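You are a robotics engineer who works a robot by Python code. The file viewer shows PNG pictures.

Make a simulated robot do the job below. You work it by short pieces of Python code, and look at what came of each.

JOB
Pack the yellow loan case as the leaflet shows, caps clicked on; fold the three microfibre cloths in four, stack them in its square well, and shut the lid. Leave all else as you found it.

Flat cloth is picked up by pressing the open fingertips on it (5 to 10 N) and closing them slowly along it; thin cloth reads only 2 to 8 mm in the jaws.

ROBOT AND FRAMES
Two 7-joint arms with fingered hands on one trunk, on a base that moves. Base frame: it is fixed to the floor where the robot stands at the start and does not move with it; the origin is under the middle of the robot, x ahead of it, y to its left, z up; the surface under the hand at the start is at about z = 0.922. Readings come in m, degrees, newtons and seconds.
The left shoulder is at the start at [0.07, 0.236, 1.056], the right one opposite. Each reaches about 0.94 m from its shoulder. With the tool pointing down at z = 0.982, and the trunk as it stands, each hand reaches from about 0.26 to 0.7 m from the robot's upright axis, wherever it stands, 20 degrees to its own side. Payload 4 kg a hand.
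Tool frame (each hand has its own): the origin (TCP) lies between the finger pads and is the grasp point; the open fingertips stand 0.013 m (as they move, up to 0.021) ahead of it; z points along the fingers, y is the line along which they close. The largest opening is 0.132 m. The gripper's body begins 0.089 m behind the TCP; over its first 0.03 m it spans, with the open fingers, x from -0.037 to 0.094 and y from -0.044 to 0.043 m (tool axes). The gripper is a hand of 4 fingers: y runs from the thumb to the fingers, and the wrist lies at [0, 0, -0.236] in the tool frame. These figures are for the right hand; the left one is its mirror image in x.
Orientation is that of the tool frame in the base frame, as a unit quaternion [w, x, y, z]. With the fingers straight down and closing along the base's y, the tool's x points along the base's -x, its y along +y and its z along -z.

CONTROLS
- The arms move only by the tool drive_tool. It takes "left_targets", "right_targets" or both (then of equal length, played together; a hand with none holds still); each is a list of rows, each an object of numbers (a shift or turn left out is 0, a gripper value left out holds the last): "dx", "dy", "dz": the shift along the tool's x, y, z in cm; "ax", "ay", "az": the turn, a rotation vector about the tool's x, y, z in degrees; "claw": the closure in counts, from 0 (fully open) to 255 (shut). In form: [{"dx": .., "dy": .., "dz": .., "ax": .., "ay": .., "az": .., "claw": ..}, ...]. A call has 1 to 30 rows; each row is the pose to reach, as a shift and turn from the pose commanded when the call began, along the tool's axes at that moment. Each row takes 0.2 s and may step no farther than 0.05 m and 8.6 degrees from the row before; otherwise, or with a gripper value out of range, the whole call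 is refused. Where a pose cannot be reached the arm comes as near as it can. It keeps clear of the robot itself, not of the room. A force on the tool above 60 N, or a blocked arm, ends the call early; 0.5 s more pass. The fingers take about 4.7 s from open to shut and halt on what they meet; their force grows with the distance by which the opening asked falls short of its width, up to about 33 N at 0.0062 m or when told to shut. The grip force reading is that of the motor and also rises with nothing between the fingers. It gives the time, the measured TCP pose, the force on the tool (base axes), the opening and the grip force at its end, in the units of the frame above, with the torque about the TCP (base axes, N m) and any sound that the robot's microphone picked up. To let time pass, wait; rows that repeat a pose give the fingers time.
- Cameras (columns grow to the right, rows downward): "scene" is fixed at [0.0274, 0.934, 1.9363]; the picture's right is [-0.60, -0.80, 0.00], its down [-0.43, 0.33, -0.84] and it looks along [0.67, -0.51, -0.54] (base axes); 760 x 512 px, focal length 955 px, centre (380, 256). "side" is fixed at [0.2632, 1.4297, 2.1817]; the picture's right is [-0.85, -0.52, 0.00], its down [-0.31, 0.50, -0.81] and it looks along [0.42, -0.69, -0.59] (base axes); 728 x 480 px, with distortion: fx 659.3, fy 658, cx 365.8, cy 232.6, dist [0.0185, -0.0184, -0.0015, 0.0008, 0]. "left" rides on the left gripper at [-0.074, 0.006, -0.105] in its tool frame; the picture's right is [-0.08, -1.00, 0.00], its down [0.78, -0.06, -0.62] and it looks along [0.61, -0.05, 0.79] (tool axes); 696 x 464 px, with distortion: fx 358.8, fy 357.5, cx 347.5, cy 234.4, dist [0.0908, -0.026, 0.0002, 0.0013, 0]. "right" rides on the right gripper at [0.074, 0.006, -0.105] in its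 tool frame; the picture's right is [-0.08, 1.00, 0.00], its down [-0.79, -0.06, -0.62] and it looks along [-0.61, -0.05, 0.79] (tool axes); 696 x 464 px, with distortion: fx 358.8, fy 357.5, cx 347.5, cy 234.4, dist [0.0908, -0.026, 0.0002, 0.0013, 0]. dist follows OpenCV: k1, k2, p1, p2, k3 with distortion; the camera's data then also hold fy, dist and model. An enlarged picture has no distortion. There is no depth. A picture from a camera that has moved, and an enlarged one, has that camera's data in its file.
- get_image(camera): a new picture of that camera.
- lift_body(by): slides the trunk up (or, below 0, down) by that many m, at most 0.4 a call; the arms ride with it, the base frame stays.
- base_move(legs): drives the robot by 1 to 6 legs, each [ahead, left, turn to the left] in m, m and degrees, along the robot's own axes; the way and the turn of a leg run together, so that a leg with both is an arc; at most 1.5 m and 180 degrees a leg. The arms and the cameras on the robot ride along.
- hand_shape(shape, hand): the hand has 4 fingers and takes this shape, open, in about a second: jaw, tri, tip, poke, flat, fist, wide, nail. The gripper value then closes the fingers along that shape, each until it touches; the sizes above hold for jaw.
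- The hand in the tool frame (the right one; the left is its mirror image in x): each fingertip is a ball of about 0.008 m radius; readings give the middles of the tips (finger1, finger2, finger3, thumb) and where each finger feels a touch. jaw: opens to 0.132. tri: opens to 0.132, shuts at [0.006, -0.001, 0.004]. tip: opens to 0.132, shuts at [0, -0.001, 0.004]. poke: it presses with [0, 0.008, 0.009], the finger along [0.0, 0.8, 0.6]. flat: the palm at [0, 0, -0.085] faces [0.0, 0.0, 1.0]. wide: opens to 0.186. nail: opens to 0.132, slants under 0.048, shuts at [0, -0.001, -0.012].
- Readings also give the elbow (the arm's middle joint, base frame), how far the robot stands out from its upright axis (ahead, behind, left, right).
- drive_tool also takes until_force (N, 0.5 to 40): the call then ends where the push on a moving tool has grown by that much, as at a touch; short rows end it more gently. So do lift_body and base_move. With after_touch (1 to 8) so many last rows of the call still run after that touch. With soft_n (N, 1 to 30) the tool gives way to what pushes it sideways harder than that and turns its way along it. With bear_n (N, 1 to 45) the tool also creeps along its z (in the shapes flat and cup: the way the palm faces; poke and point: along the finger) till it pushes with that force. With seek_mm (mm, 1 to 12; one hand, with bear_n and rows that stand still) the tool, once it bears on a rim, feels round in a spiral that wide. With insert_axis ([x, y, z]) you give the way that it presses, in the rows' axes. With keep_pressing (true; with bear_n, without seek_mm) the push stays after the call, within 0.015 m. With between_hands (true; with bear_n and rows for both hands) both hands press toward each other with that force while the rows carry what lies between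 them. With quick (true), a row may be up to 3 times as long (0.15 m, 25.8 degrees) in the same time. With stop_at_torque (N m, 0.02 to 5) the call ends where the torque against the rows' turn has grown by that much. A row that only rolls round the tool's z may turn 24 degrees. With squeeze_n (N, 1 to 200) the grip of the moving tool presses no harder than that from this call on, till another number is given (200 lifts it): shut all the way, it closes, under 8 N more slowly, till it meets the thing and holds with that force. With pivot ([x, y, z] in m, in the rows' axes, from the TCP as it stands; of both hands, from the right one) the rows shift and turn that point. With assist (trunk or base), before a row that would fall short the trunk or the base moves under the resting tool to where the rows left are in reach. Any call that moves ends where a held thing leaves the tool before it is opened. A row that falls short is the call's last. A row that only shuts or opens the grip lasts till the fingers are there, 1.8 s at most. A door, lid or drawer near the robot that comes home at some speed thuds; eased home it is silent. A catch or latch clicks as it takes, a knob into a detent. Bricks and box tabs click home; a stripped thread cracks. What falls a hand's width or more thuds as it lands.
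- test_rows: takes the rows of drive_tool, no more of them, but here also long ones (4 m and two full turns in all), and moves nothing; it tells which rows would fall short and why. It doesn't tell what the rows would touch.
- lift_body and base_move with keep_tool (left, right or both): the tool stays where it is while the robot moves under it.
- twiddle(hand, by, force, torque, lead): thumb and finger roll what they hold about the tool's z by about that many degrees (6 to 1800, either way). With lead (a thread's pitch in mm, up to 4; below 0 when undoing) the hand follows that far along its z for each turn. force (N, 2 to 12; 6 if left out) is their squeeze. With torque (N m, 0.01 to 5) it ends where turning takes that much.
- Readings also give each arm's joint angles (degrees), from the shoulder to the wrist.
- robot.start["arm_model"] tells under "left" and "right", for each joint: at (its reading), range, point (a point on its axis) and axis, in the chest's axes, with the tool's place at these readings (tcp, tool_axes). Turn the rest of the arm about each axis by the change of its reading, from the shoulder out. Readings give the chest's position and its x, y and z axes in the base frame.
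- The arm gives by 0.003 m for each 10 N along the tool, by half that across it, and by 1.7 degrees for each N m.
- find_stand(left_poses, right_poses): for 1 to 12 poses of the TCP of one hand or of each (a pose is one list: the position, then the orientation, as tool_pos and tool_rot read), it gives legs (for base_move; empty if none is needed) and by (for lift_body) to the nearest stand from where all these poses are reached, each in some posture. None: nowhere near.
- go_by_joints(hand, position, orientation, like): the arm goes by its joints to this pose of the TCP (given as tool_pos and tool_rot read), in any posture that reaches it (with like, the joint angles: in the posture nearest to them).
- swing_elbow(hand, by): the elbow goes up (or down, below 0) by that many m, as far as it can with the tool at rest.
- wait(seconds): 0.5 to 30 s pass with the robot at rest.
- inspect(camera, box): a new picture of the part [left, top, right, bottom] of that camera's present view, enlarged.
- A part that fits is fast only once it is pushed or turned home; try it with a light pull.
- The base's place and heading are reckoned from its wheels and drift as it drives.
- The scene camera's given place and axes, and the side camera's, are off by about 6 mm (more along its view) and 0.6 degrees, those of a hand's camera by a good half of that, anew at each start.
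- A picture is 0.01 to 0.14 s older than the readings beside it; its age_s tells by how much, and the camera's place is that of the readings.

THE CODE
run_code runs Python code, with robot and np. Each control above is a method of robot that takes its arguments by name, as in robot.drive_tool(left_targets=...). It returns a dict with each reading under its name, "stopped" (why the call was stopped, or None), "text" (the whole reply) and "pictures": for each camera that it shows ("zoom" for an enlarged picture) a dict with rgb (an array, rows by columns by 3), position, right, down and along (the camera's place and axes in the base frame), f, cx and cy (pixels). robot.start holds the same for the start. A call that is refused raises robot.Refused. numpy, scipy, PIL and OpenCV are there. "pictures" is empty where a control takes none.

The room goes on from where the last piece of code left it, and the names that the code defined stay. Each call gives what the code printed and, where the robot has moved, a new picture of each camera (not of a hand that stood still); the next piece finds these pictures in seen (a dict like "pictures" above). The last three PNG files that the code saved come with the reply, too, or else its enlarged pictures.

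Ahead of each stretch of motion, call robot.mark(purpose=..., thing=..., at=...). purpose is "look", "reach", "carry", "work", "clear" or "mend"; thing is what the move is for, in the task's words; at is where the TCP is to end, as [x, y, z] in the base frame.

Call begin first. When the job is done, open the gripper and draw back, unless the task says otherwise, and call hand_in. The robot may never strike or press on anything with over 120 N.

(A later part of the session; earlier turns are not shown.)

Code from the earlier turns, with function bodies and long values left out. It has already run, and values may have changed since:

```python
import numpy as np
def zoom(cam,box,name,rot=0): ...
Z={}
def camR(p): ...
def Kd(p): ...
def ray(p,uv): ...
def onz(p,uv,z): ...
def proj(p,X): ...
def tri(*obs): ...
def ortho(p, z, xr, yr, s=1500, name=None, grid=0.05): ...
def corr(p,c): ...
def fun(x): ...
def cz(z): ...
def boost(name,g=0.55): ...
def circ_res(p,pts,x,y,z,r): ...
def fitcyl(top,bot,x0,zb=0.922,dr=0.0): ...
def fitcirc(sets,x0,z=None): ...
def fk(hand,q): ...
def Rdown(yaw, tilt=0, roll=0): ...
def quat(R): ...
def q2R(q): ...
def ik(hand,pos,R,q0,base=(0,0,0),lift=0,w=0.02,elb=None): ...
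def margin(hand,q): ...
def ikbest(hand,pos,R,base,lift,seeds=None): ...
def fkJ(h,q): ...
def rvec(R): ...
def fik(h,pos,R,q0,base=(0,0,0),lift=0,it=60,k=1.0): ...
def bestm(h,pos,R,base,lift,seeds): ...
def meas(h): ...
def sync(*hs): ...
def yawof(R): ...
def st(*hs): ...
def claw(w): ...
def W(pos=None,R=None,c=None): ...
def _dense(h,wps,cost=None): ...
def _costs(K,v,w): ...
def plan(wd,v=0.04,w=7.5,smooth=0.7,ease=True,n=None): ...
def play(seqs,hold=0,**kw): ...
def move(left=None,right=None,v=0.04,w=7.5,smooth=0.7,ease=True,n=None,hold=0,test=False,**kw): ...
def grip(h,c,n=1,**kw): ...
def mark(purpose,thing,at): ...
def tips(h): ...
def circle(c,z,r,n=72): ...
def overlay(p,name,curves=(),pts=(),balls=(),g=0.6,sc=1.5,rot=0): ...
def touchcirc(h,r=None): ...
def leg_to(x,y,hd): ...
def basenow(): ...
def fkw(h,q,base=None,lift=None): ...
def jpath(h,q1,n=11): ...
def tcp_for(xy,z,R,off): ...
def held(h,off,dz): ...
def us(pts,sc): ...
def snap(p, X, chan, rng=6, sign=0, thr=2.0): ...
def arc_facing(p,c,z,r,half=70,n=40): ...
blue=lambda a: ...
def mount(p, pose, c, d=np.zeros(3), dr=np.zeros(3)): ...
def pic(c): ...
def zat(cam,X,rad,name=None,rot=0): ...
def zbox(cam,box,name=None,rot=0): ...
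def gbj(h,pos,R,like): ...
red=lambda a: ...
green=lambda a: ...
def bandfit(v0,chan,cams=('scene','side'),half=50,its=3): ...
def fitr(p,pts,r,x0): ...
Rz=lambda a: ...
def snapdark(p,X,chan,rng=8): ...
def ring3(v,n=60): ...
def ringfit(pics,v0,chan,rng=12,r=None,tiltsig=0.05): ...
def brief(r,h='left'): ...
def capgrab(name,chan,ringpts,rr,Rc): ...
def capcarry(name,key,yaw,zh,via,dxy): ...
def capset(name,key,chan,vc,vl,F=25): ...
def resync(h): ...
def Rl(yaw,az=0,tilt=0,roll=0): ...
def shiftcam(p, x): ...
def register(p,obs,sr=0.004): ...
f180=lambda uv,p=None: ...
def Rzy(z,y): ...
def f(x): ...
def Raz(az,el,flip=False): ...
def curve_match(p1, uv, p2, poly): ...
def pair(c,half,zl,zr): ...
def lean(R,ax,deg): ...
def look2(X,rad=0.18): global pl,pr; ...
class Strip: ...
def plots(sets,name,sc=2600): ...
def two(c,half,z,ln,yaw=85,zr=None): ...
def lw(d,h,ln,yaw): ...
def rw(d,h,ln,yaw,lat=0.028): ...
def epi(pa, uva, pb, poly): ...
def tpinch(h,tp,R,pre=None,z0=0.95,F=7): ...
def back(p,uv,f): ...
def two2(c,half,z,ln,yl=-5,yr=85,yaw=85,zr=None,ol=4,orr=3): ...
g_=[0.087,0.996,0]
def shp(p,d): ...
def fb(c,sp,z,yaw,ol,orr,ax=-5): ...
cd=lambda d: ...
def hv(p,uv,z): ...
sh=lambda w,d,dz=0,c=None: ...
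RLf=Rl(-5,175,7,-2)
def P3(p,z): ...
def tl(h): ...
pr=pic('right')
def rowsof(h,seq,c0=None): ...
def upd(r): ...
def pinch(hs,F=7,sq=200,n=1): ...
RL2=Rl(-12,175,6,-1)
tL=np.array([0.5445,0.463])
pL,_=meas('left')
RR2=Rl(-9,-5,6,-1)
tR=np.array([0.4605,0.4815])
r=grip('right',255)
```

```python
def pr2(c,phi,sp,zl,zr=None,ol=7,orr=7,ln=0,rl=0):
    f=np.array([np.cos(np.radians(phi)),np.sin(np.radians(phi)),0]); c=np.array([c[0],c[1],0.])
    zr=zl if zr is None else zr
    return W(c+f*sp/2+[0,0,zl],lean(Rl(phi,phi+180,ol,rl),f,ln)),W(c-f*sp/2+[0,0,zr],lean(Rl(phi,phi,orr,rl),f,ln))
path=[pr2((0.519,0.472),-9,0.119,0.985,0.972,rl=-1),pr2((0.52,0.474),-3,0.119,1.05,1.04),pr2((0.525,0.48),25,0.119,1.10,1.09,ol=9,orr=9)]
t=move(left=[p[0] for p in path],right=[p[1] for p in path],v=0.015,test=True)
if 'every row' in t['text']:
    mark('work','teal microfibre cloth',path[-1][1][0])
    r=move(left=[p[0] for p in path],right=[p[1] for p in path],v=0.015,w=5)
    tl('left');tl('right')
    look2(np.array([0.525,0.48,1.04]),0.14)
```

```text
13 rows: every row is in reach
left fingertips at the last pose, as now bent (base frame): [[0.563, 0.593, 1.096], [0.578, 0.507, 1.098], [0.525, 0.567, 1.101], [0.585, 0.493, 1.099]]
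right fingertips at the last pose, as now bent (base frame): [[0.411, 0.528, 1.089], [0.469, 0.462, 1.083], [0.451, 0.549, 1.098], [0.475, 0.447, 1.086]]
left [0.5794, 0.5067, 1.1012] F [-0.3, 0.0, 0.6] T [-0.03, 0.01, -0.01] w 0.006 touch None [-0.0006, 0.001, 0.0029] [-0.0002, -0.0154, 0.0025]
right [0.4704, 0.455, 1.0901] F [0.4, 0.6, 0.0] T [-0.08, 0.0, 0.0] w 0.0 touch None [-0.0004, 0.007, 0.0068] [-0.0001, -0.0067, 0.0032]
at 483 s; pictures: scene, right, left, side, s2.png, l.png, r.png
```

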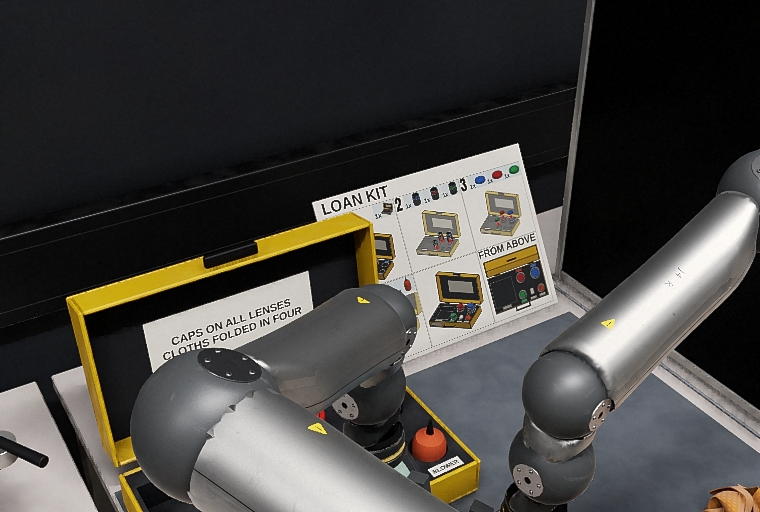

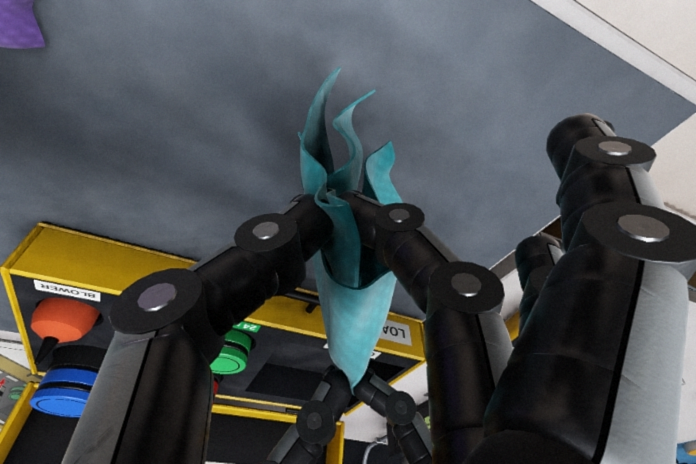

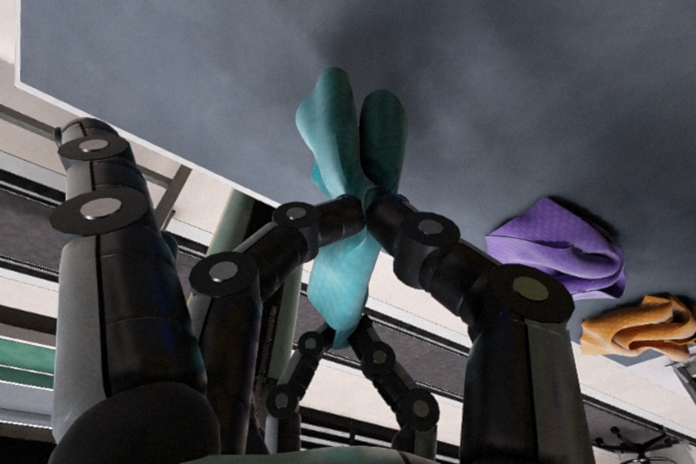

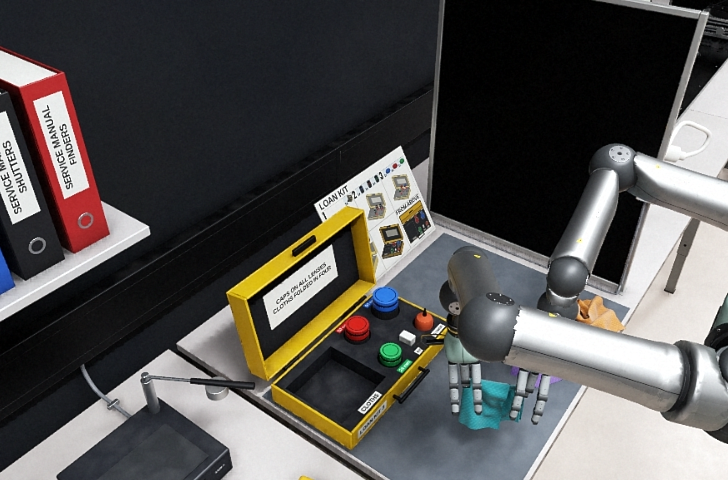

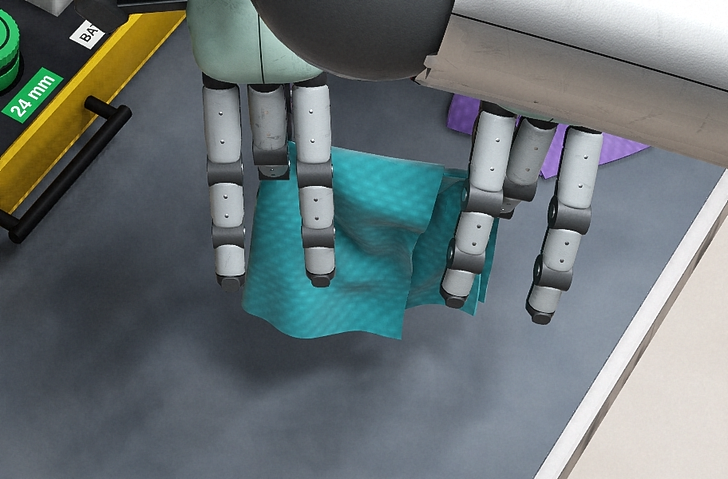

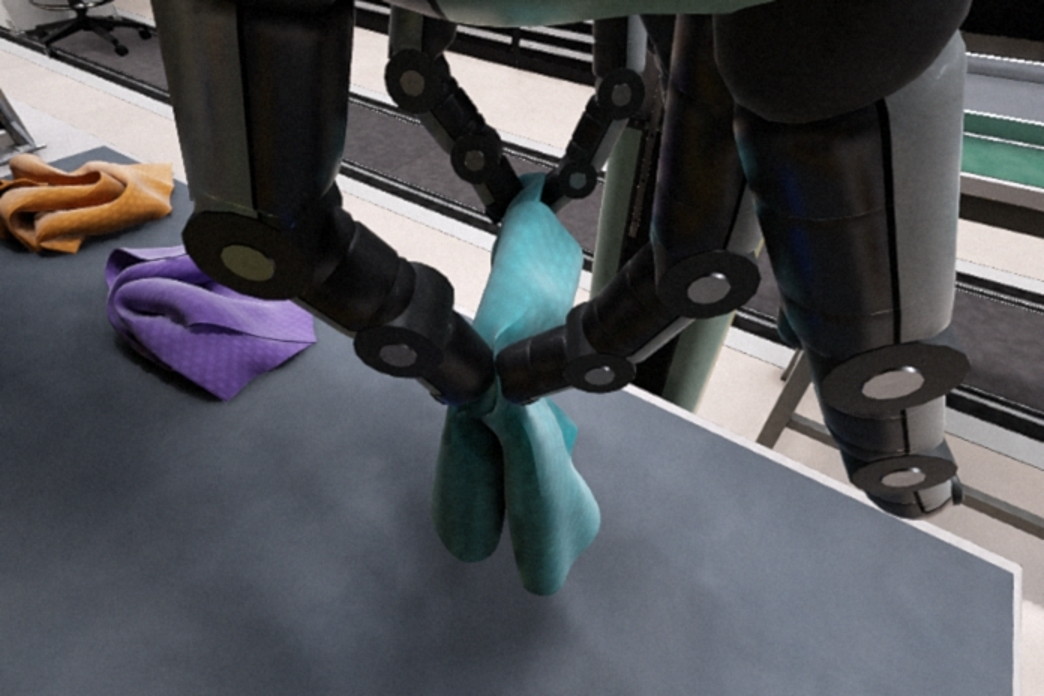

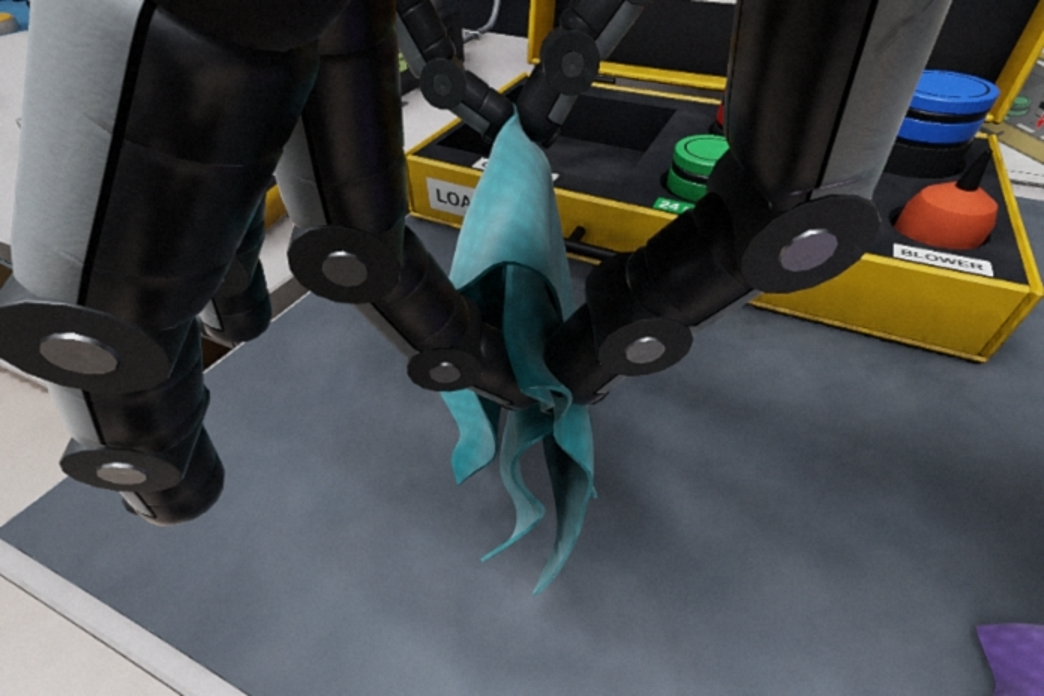

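```python
path=[pr2((0.53,0.485),45,0.095,1.115,1.09,ol=12,orr=12)]
t=move(left=[p[0] for p in path],right=[p[1] for p in path],v=0.008,test=True)
if 'every row' in t['text']:
    r=move(left=[p[0] for p in path],right=[p[1] for p in path],v=0.008,w=4)
    tl('left');tl('right')
    look2(np.array([0.53,0.485,1.05]),0.11)
```

```text
5 rows: every row is in reach
left fingertips at the last pose, as now bent (base frame): [[0.519, 0.596, 1.11], [0.562, 0.52, 1.113], [0.492, 0.559, 1.117], [0.574, 0.509, 1.114]]
right fingertips at the last pose, as now bent (base frame): [[0.426, 0.491, 1.081], [0.492, 0.457, 1.083], [0.457, 0.523, 1.091], [0.501, 0.447, 1.087]]
left [0.5632, 0.5205, 1.1159] F [0.0, 0.2, 0.5] T [-0.03, -0.03, 0.01] w 0.006 touch None [-0.0006, 0.001, 0.0029] [-0.0002, -0.0154, 0.0025]
right [0.4965, 0.4517, 1.0895] F [-0.1, 0.5, 0.0] T [-0.08, 0.01, 0.0] w 0.0 touch None [-0.0004, 0.007, 0.0068] [-0.0001, -0.0067, 0.0032]
at 486 s; pictures: scene, right, left, side, s2.png, l.png, r.png
```

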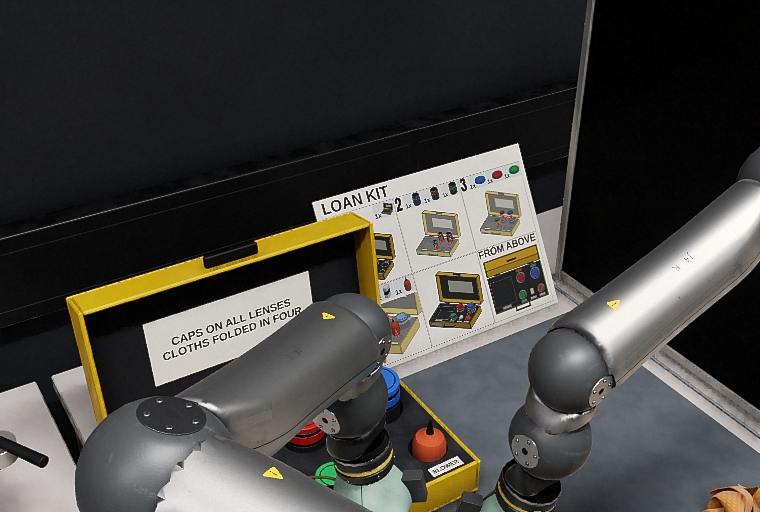

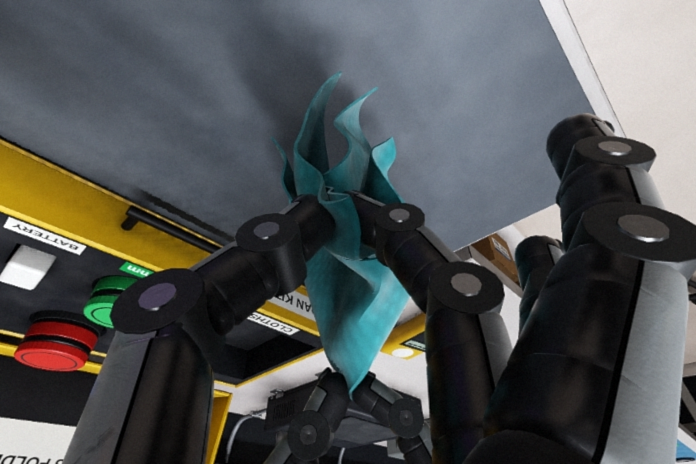

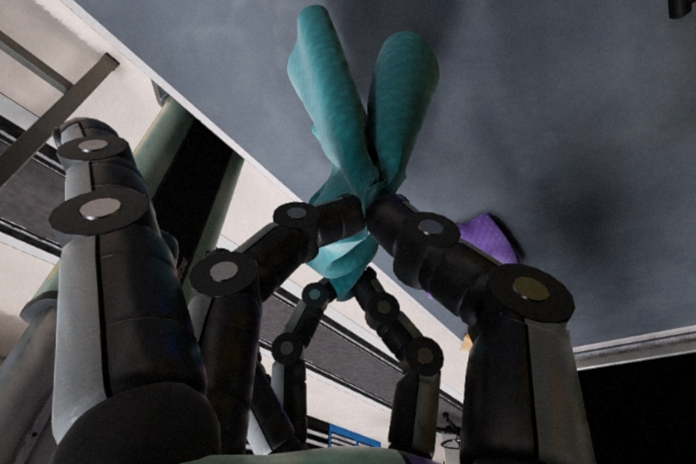

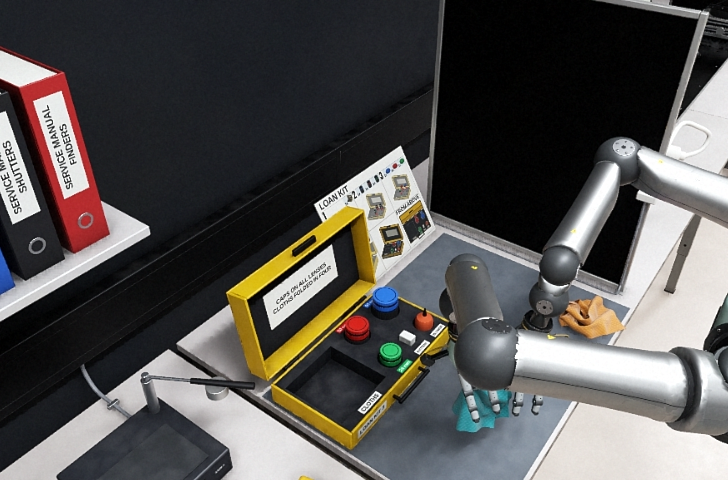

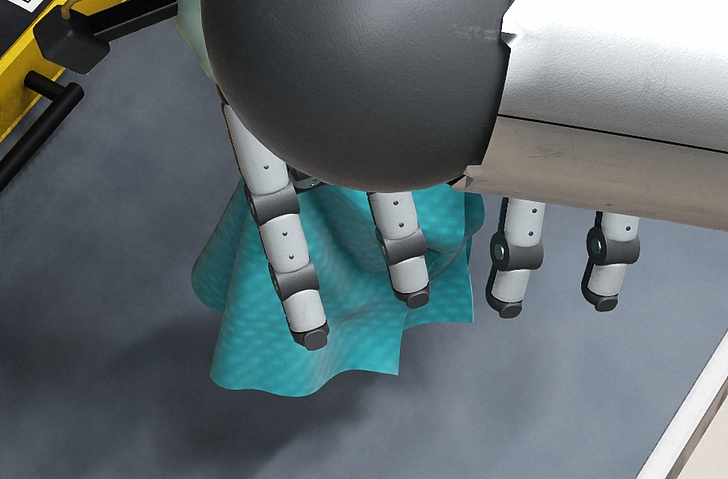

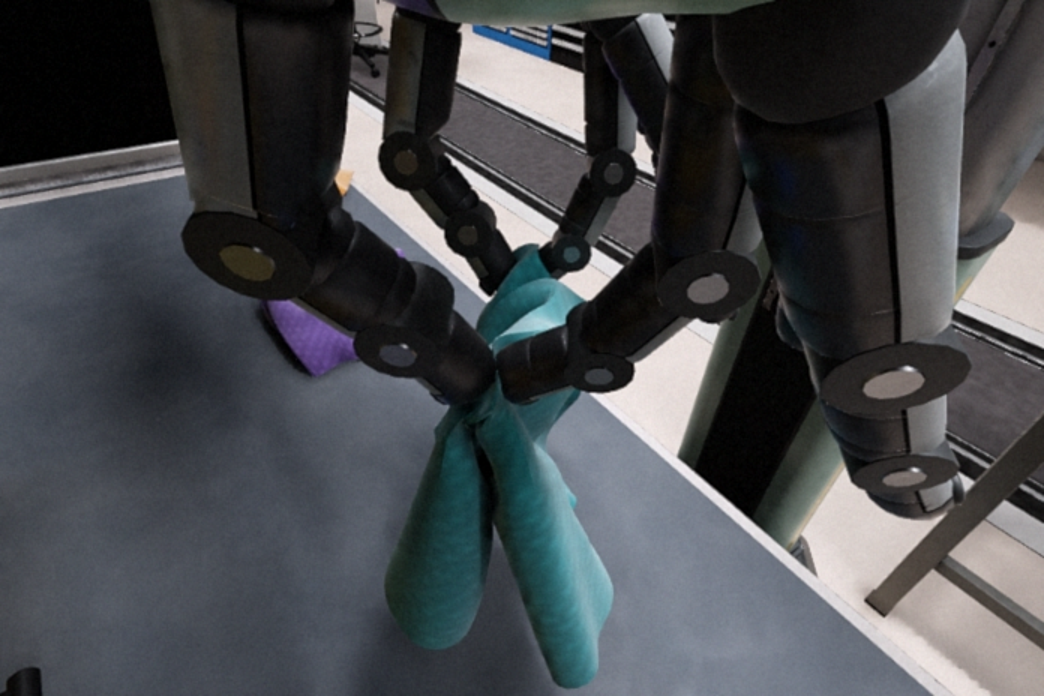

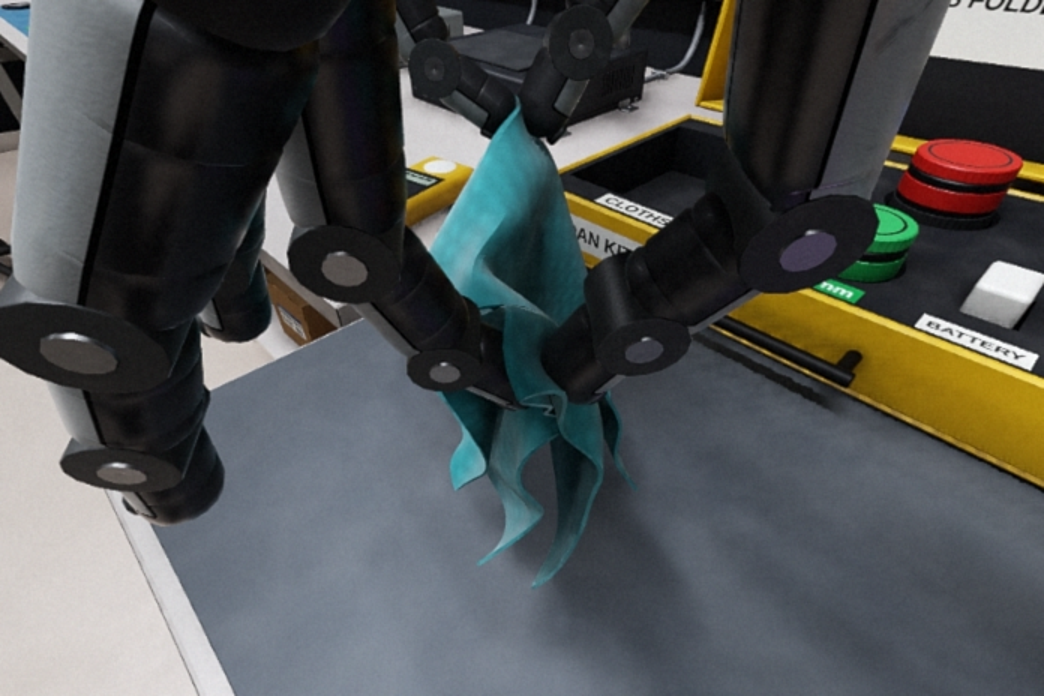

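```python
path=[pr2((0.46,0.475),70,0.115,1.085,1.075,ol=9,orr=9,ln=4),pr2((0.385,0.47),85,0.118,1.06,1.05,ol=8,orr=8,ln=12),pr2((0.378,0.47),85,0.118,1.015,1.005,ol=8,orr=8,ln=12),
      pr2((0.43,0.466),85,0.118,0.992,0.985,ol=8,orr=8,ln=8),pr2((0.51,0.459),85,0.118,0.975,0.968,ol=8,orr=8,ln=3),pr2((0.60,0.451),85,0.118,0.970,0.963,ol=8,orr=8,ln=0)]
t=move(left=[p[0] for p in path],right=[p[1] for p in path],v=0.018,test=True)
if 'every row' in t['text']:
    mark('mend','teal microfibre cloth',path[-1][1][0])
    r=move(left=[p[0] for p in path],right=[p[1] for p in path],v=0.018,w=6)
    tl('left');tl('right')
    look2(np.array([0.55,0.455,0.94]),0.14)
```

```text
27 rows: every row is in reach
left fingertips at the last pose, as now bent (base frame): [[0.522, 0.541, 0.967], [0.604, 0.511, 0.968], [0.525, 0.495, 0.97], [0.62, 0.51, 0.969]]
right fingertips at the last pose, as now bent (base frame): [[0.516, 0.377, 0.956], [0.588, 0.394, 0.956], [0.519, 0.422, 0.962], [0.602, 0.392, 0.96]]
left [0.6043, 0.5111, 0.9709] F [-0.1, -1.1, 0.8] T [0.0, 0.02, -0.01] w 0.0058 touch None [-0.0006, 0.001, 0.0029] [-0.0002, -0.0154, 0.0025]
right [0.5941, 0.3924, 0.9625] F [0.3, 1.5, -0.2] T [-0.09, 0.07, 0.02] w 0.0 touch None [-0.0004, 0.007, 0.0068] [-0.0001, -0.0067, 0.0032]
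at 492 s; pictures: scene, right, left, side, s2.png, l.png, r.png
```

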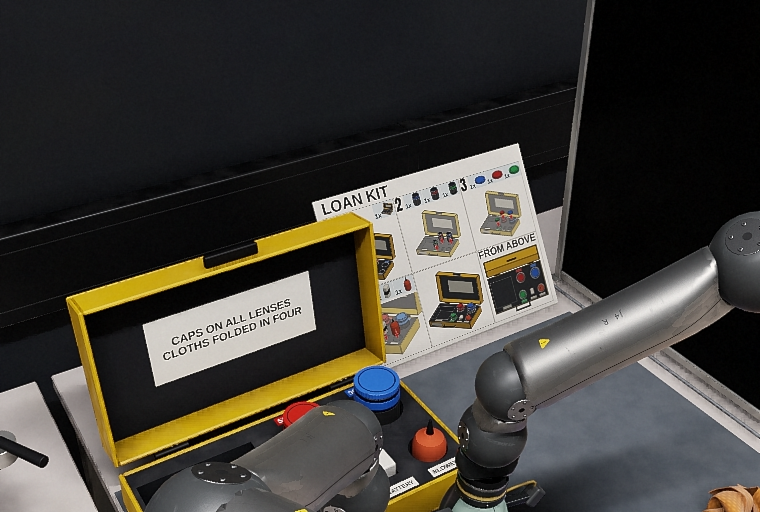

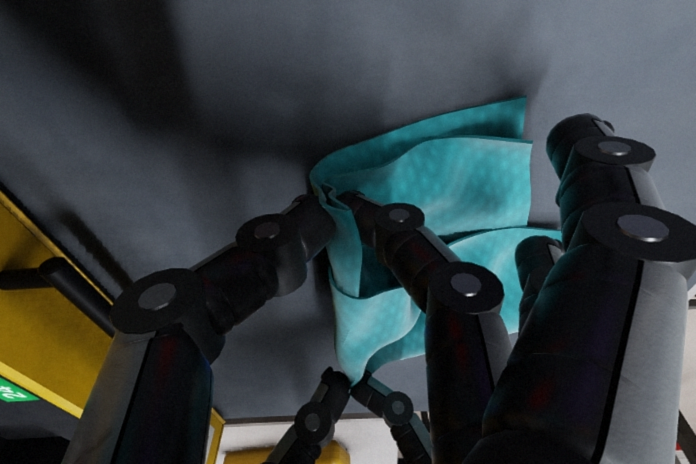

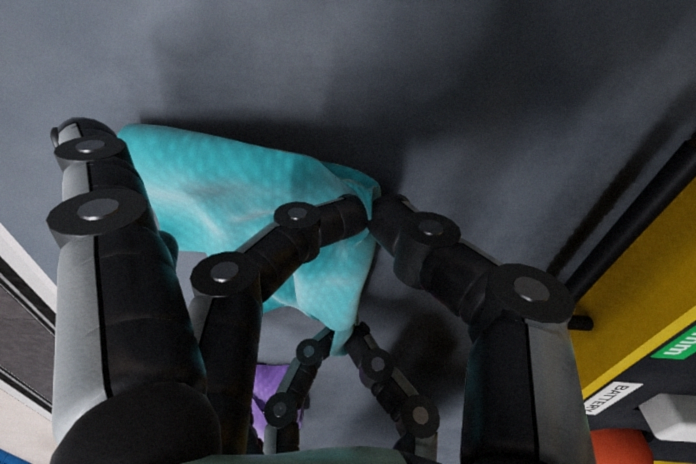

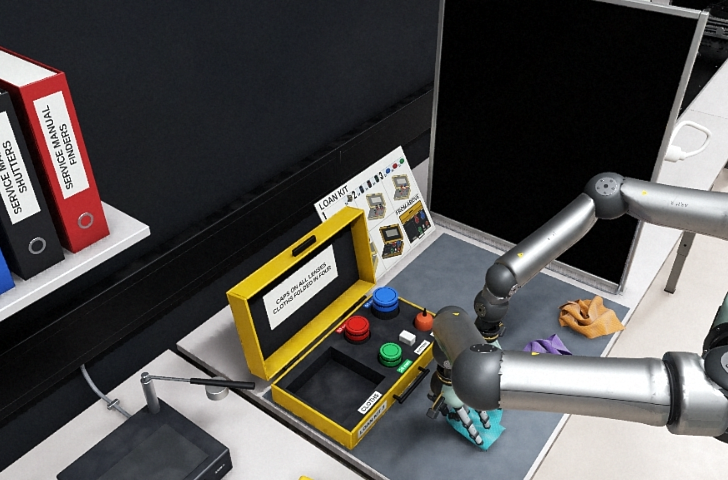

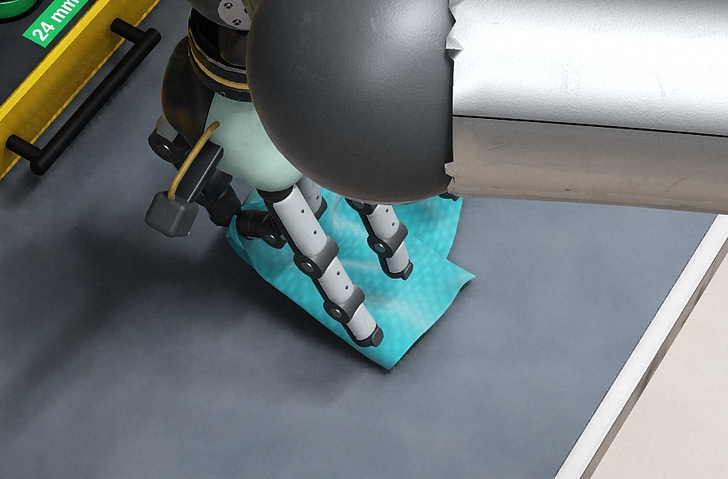

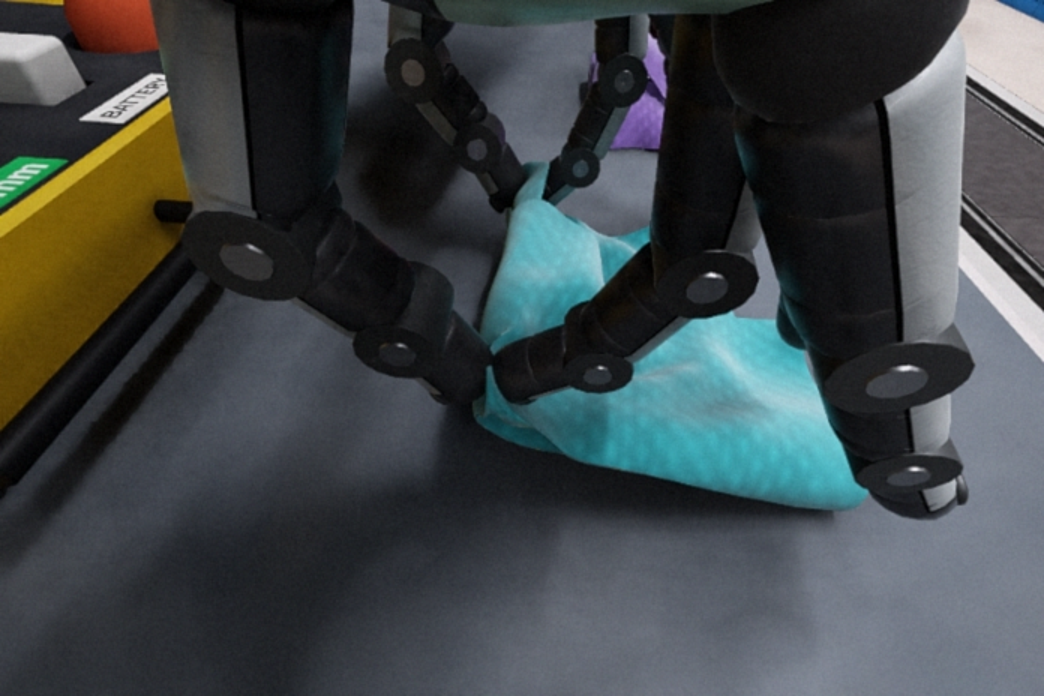

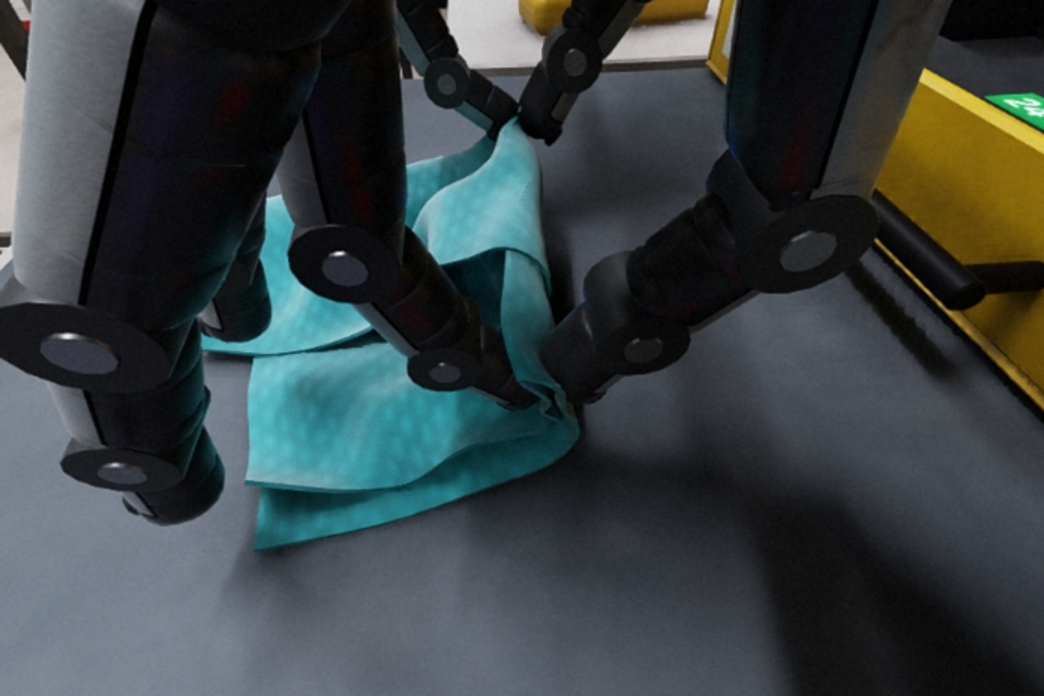

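```python
mark('mend','teal microfibre cloth',[0.50,0.43,1.24])
r=grip('left',claw(0.028))
Lp=[W([0.60,0.535,1.02],Rl(85,-95,12)),W([0.56,0.60,1.09],Rl(85,-95,35)),W([0.52,0.615,1.15],Rl(85,-95,52)),W([0.51,0.61,1.17],Rl(85,-95,58),claw(0.03))]
Rp=[W([0.59,0.395,1.0],Rl(85,85,6)),W([0.56,0.41,1.11],Rl(130,85,3)),W([0.52,0.42,1.2],lean(Rl(195,85,0),g_,3)),W([0.50,0.43,1.245],lean(Rl(255,85,0),g_,5))]
t=move(left=Lp,right=Rp,v=0.025,test=True)
if 'every row' in t['text']:
    r=move(left=Lp,right=Rp,v=0.025)
    upd(robot.wait(seconds=2))
    tl('left');tl('right')
    look2(np.array([0.50,0.46,1.13]),0.15)
```

```text
27 rows: every row is in reach
left fingertips at the last pose, as now bent (base frame): [[0.417, 0.637, 1.155], [0.486, 0.609, 1.168], [0.407, 0.619, 1.197], [0.533, 0.607, 1.169]]
right fingertips at the last pose, as now bent (base frame): [[0.579, 0.432, 1.234], [0.505, 0.428, 1.237], [0.568, 0.387, 1.235], [0.492, 0.432, 1.242]]
left [0.5099, 0.612, 1.1704] F [0.0, 0.1, 1.0] T [0.12, -0.02, 0.01] w 0.0298 touch None [0.0, 0.0223, 0.0049] [0.0001, -0.0248, 0.003]
right [0.4988, 0.4302, 1.2451] F [0.0, 0.0, -0.6] T [-0.02, 0.0, -0.01] w 0.0 touch None [-0.0004, 0.007, 0.0068] [0.0005, -0.0065, 0.0016]
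at 501 s; pictures: scene, right, left, side, s2.png, l.png, r.png
```

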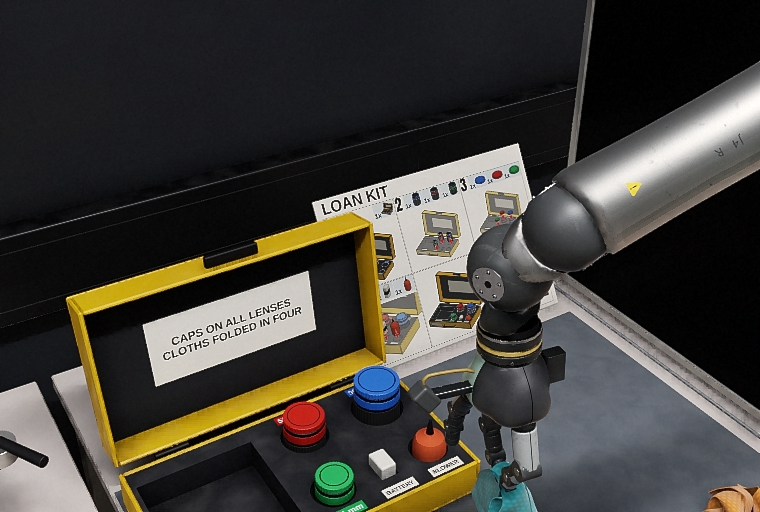

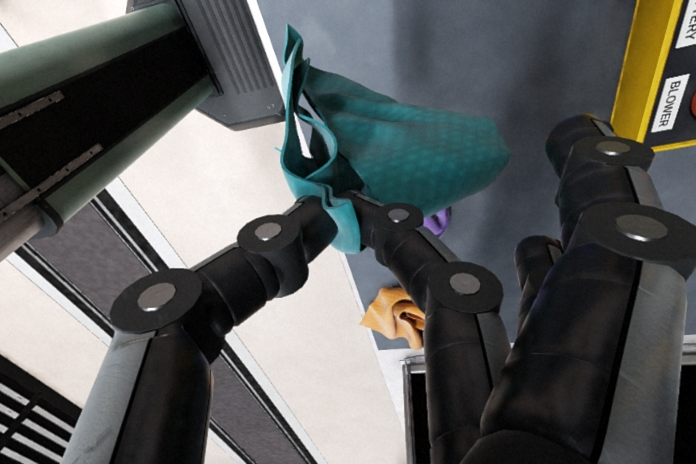

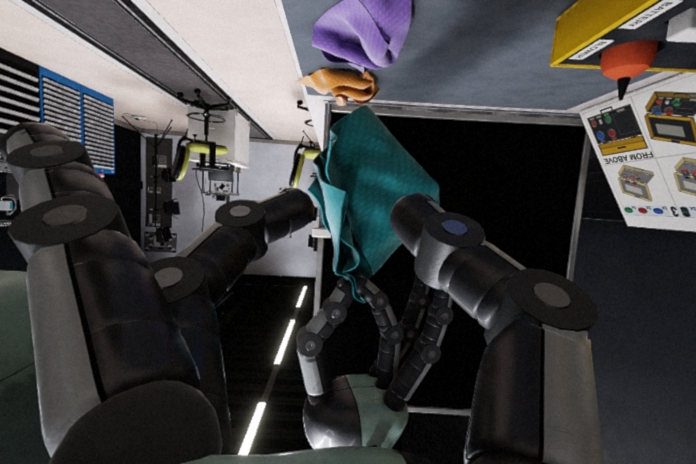

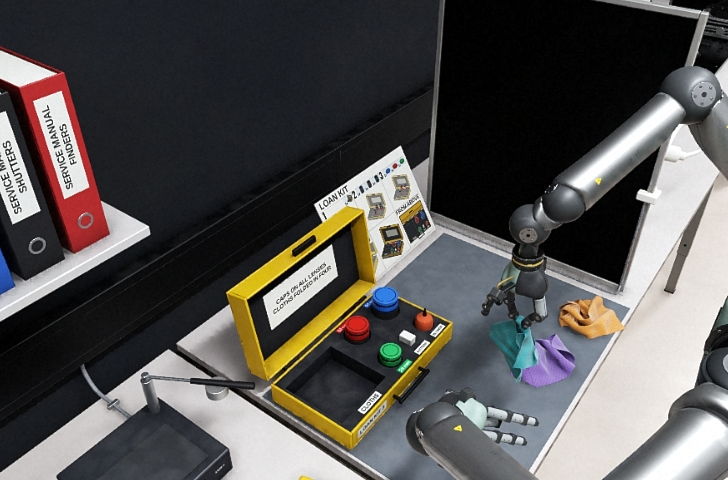

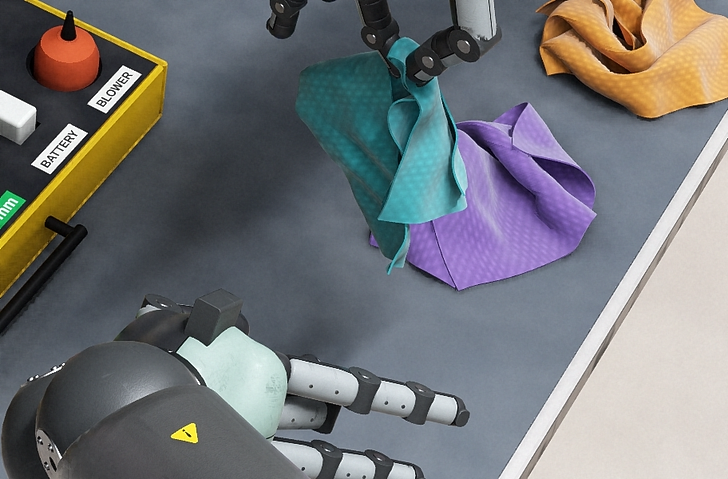

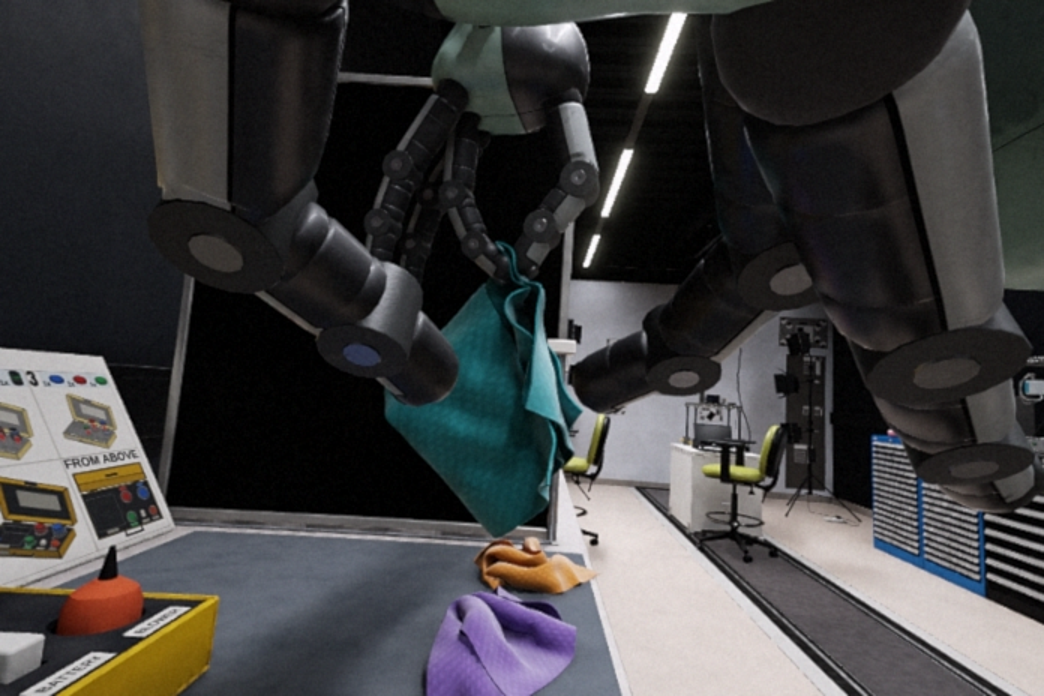

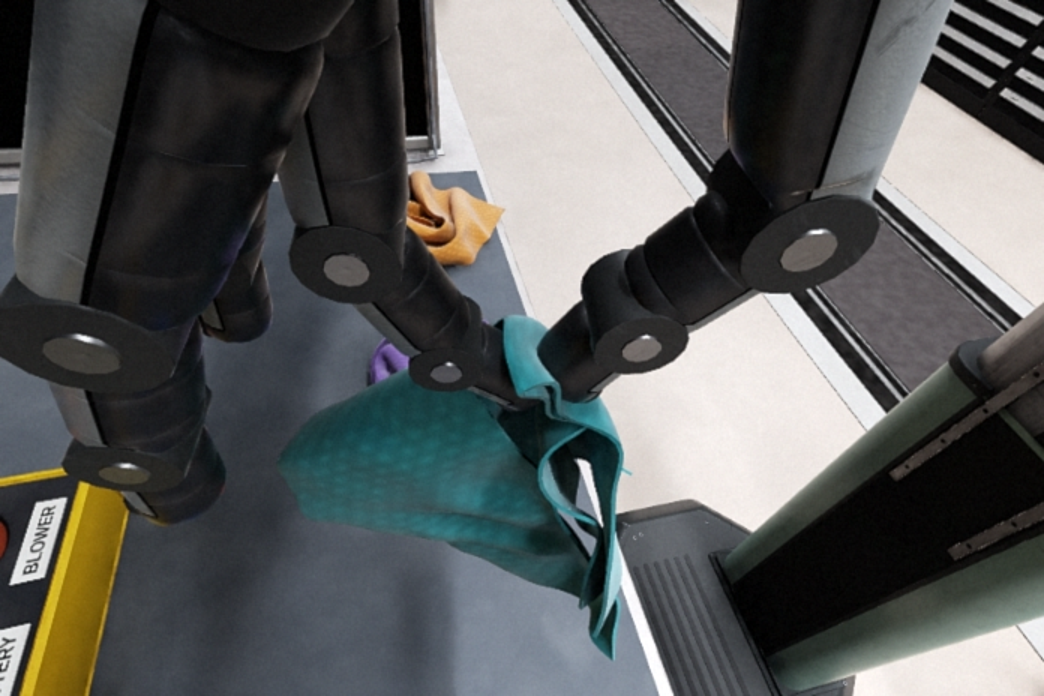

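```python
X=np.array([0.50,0.44,1.17])
Z['c']=zat('left',X,0.10,'a.png',180)
Z['a']=zbox('right',[250,10,540,260],'b.png',180)
Z['s']=zat('side',X,0.10,'c.png')
```

```text
at 501 s; pictures: a.png, b.png, c.png
```

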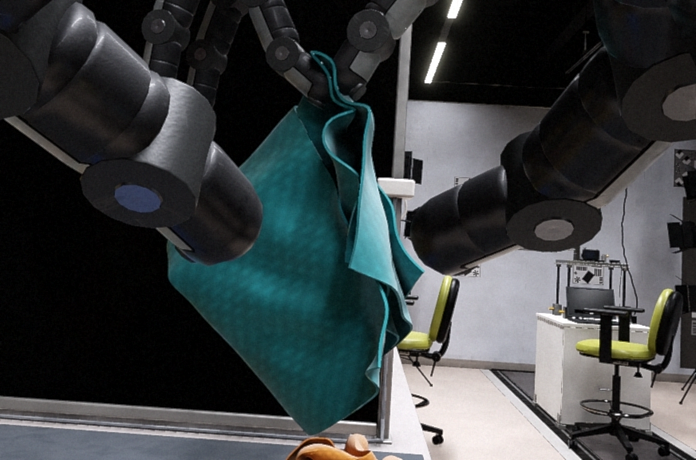

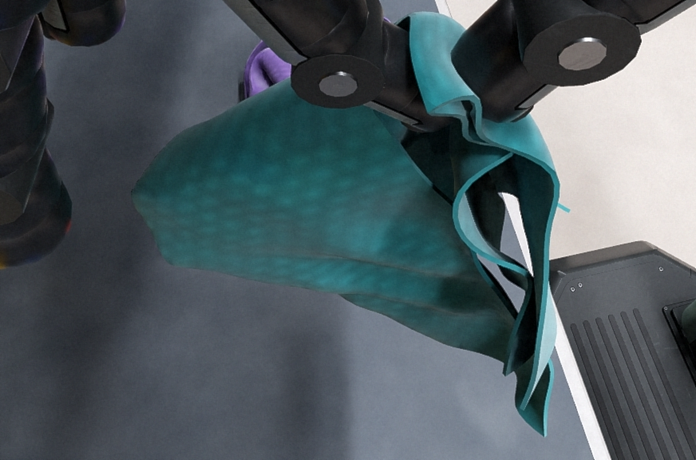

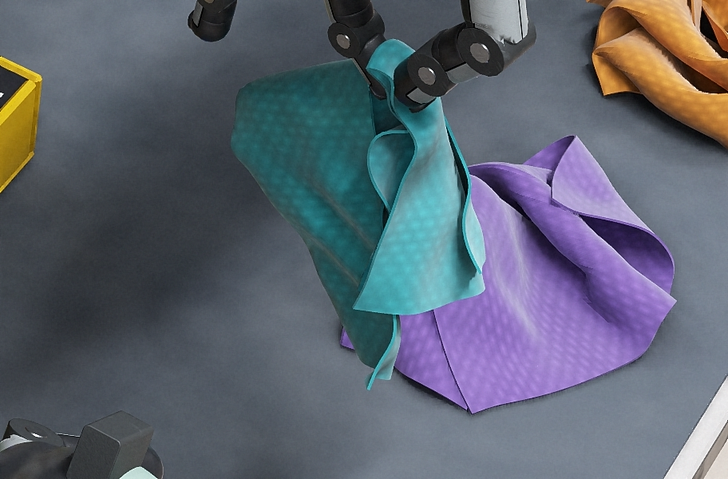

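```python
print('D',tri((Z['c'],f180((347,263))),(Z['a'],f180((527,405))),(Z['s'],(355,310))))
print('D',tri((Z['c'],f180((347,263))),(Z['s'],(355,310))))
print('A',tri((Z['c'],f180((366,372))),(Z['a'],f180((545,435))),(Z['s'],(370,388))))
print('A',tri((Z['c'],f180((366,372))),(Z['s'],(370,388))))
Z['c']=zat('left',np.array([0.485,0.47,1.13]),0.045,'a.png',180)
Z['a']=zat('right',np.array([0.485,0.47,1.13]),0.045,'b.png',180)
Z['s']=zat('side',np.array([0.485,0.47,1.13]),0.06,'c.png')
```

```text
D (array([0.493, 0.473, 1.16 ]), array([0.007, 0.006, 0.004]))
D (array([0.496, 0.464, 1.156]), array([0.004, 0.004]))
A (array([0.482, 0.476, 1.121]), array([0.01 , 0.007, 0.006]))
A (array([0.485, 0.46 , 1.113]), array([0.004, 0.004]))
at 501 s; pictures: a.png, b.png, c.png
```

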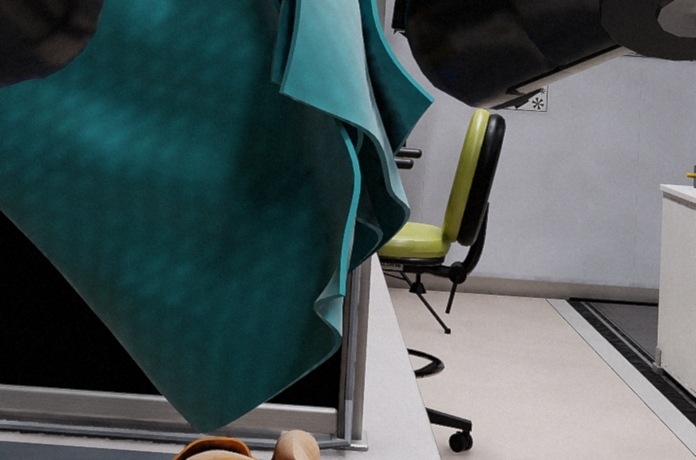

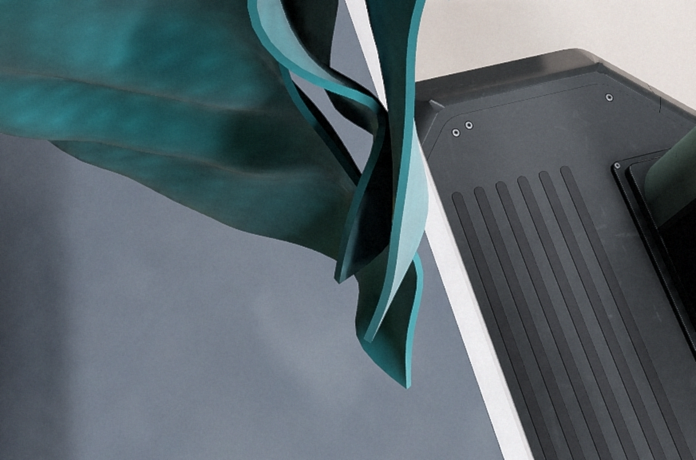

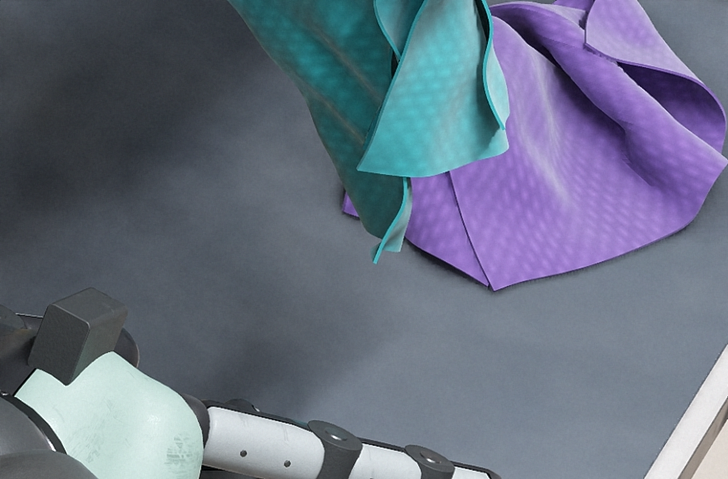

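```python
print('A',tri((Z['c'],f180((342,295))),(Z['a'],f180((408,387)))))
print('A ls',tri((Z['c'],f180((342,295))),(Z['s'],(375,262))))
print('D',tri((Z['c'],f180((281,93))),(Z['a'],f180((368,340)))))
print('B',tri((Z['c'],f180((272,80))),(Z['a'],f180((338,282)))))
def rayY(p,uv,y):
    o=np.array(p['position']); v=ray(p,uv)[0]; return o+v*(y-o[1])/v[1]
def raypl(p,uv,X0,n):
    o=np.array(p['position']); v=ray(p,uv)[0]; return o+v*np.dot(np.array(X0)-o,n)/np.dot(v,n)
A0=tri((Z['c'],f180((342,295))),(Z['a'],f180((408,387))))[0]
for uv in [(408,387),(357,330),(420,290),(418,258)]:
    print(uv,onz(Z['a'],f180(uv),A0[2]),onz(Z['a'],f180(uv),A0[2]+0.02))
for uv in [(342,295),(315,305),(340,340),(357,190),(342,125),(380,240),(410,220)]:
    print(uv,rayY(Z['c'],f180(uv),A0[1]),rayY(Z['c'],f180(uv),A0[1]-0.03))
```

```text
A (array([0.482, 0.48 , 1.121]), array([0.005, 0.005]))
A ls (array([0.483, 0.464, 1.116]), array([0.002, 0.002]))
D (array([0.495, 0.475, 1.156]), array([0.005, 0.005]))
B (array([0.496, 0.467, 1.158]), array([0.005, 0.005]))
(408, 387) [0.476 0.48  1.121] [0.482 0.482 1.141]
(357, 330) [0.481 0.469 1.121] [0.486 0.472 1.141]
(420, 290) [0.468 0.467 1.121] [0.474 0.47  1.141]
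(418, 258) [0.466 0.462 1.121] [0.472 0.465 1.141]
(342, 295) [0.486 0.48  1.119] [0.483 0.45  1.115]
(315, 305) [0.491 0.48  1.117] [0.488 0.45  1.112]
(340, 340) [0.486 0.48  1.111] [0.483 0.45  1.106]
(357, 190) [0.485 0.48  1.138] [0.481 0.45  1.136]
(342, 125) [0.488 0.48  1.15 ] [0.485 0.45  1.149]
(380, 240) [0.48 0.48 1.13] [0.476 0.45  1.126]
(410, 220) [0.475 0.48  1.134] [0.47  0.45  1.131]
at 501 s; pictures: none, as the robot has not moved
```

```python
RA=Rl(86,-94,70)
tA=np.array([0.487,0.460,1.1225])
mark('reach','teal microfibre cloth',tA)
r=move(left=[W(tA-0.04*RA[:,2],RA,claw(0.016))],v=0.025)
tl('left')
Z['c']=zat('left',tA,0.04,'a.png',180); print(f180(proj(Z['c'],tA).ravel()))
Z['a']=zat('right',np.array([0.48,0.48,1.125]),0.045,'b.png',180)
tt=tips('left'); print(tt[1],tt[3],[f180(proj(Z['a'],t).ravel()) for t in (tt[1],tt[3])])
```

```text
left [0.489, 0.4993, 1.1375] F [0.0, 0.7, 1.3] T [0.17, -0.02, 0.01] w 0.0157 touch None [0.0004, 0.016, 0.0052] [0.0, -0.0179, 0.0037]
(np.float64(345.76296763387603), np.float64(230.74043641776873))
[0.473 0.495 1.136] [0.507 0.495 1.136] [(np.float64(448.20975004400276), np.float64(465.1761004456075)), (np.float64(238.4935869389114), np.float64(550.8835883733068))]
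at 503 s; pictures: scene, left, side, a.png, b.png
```

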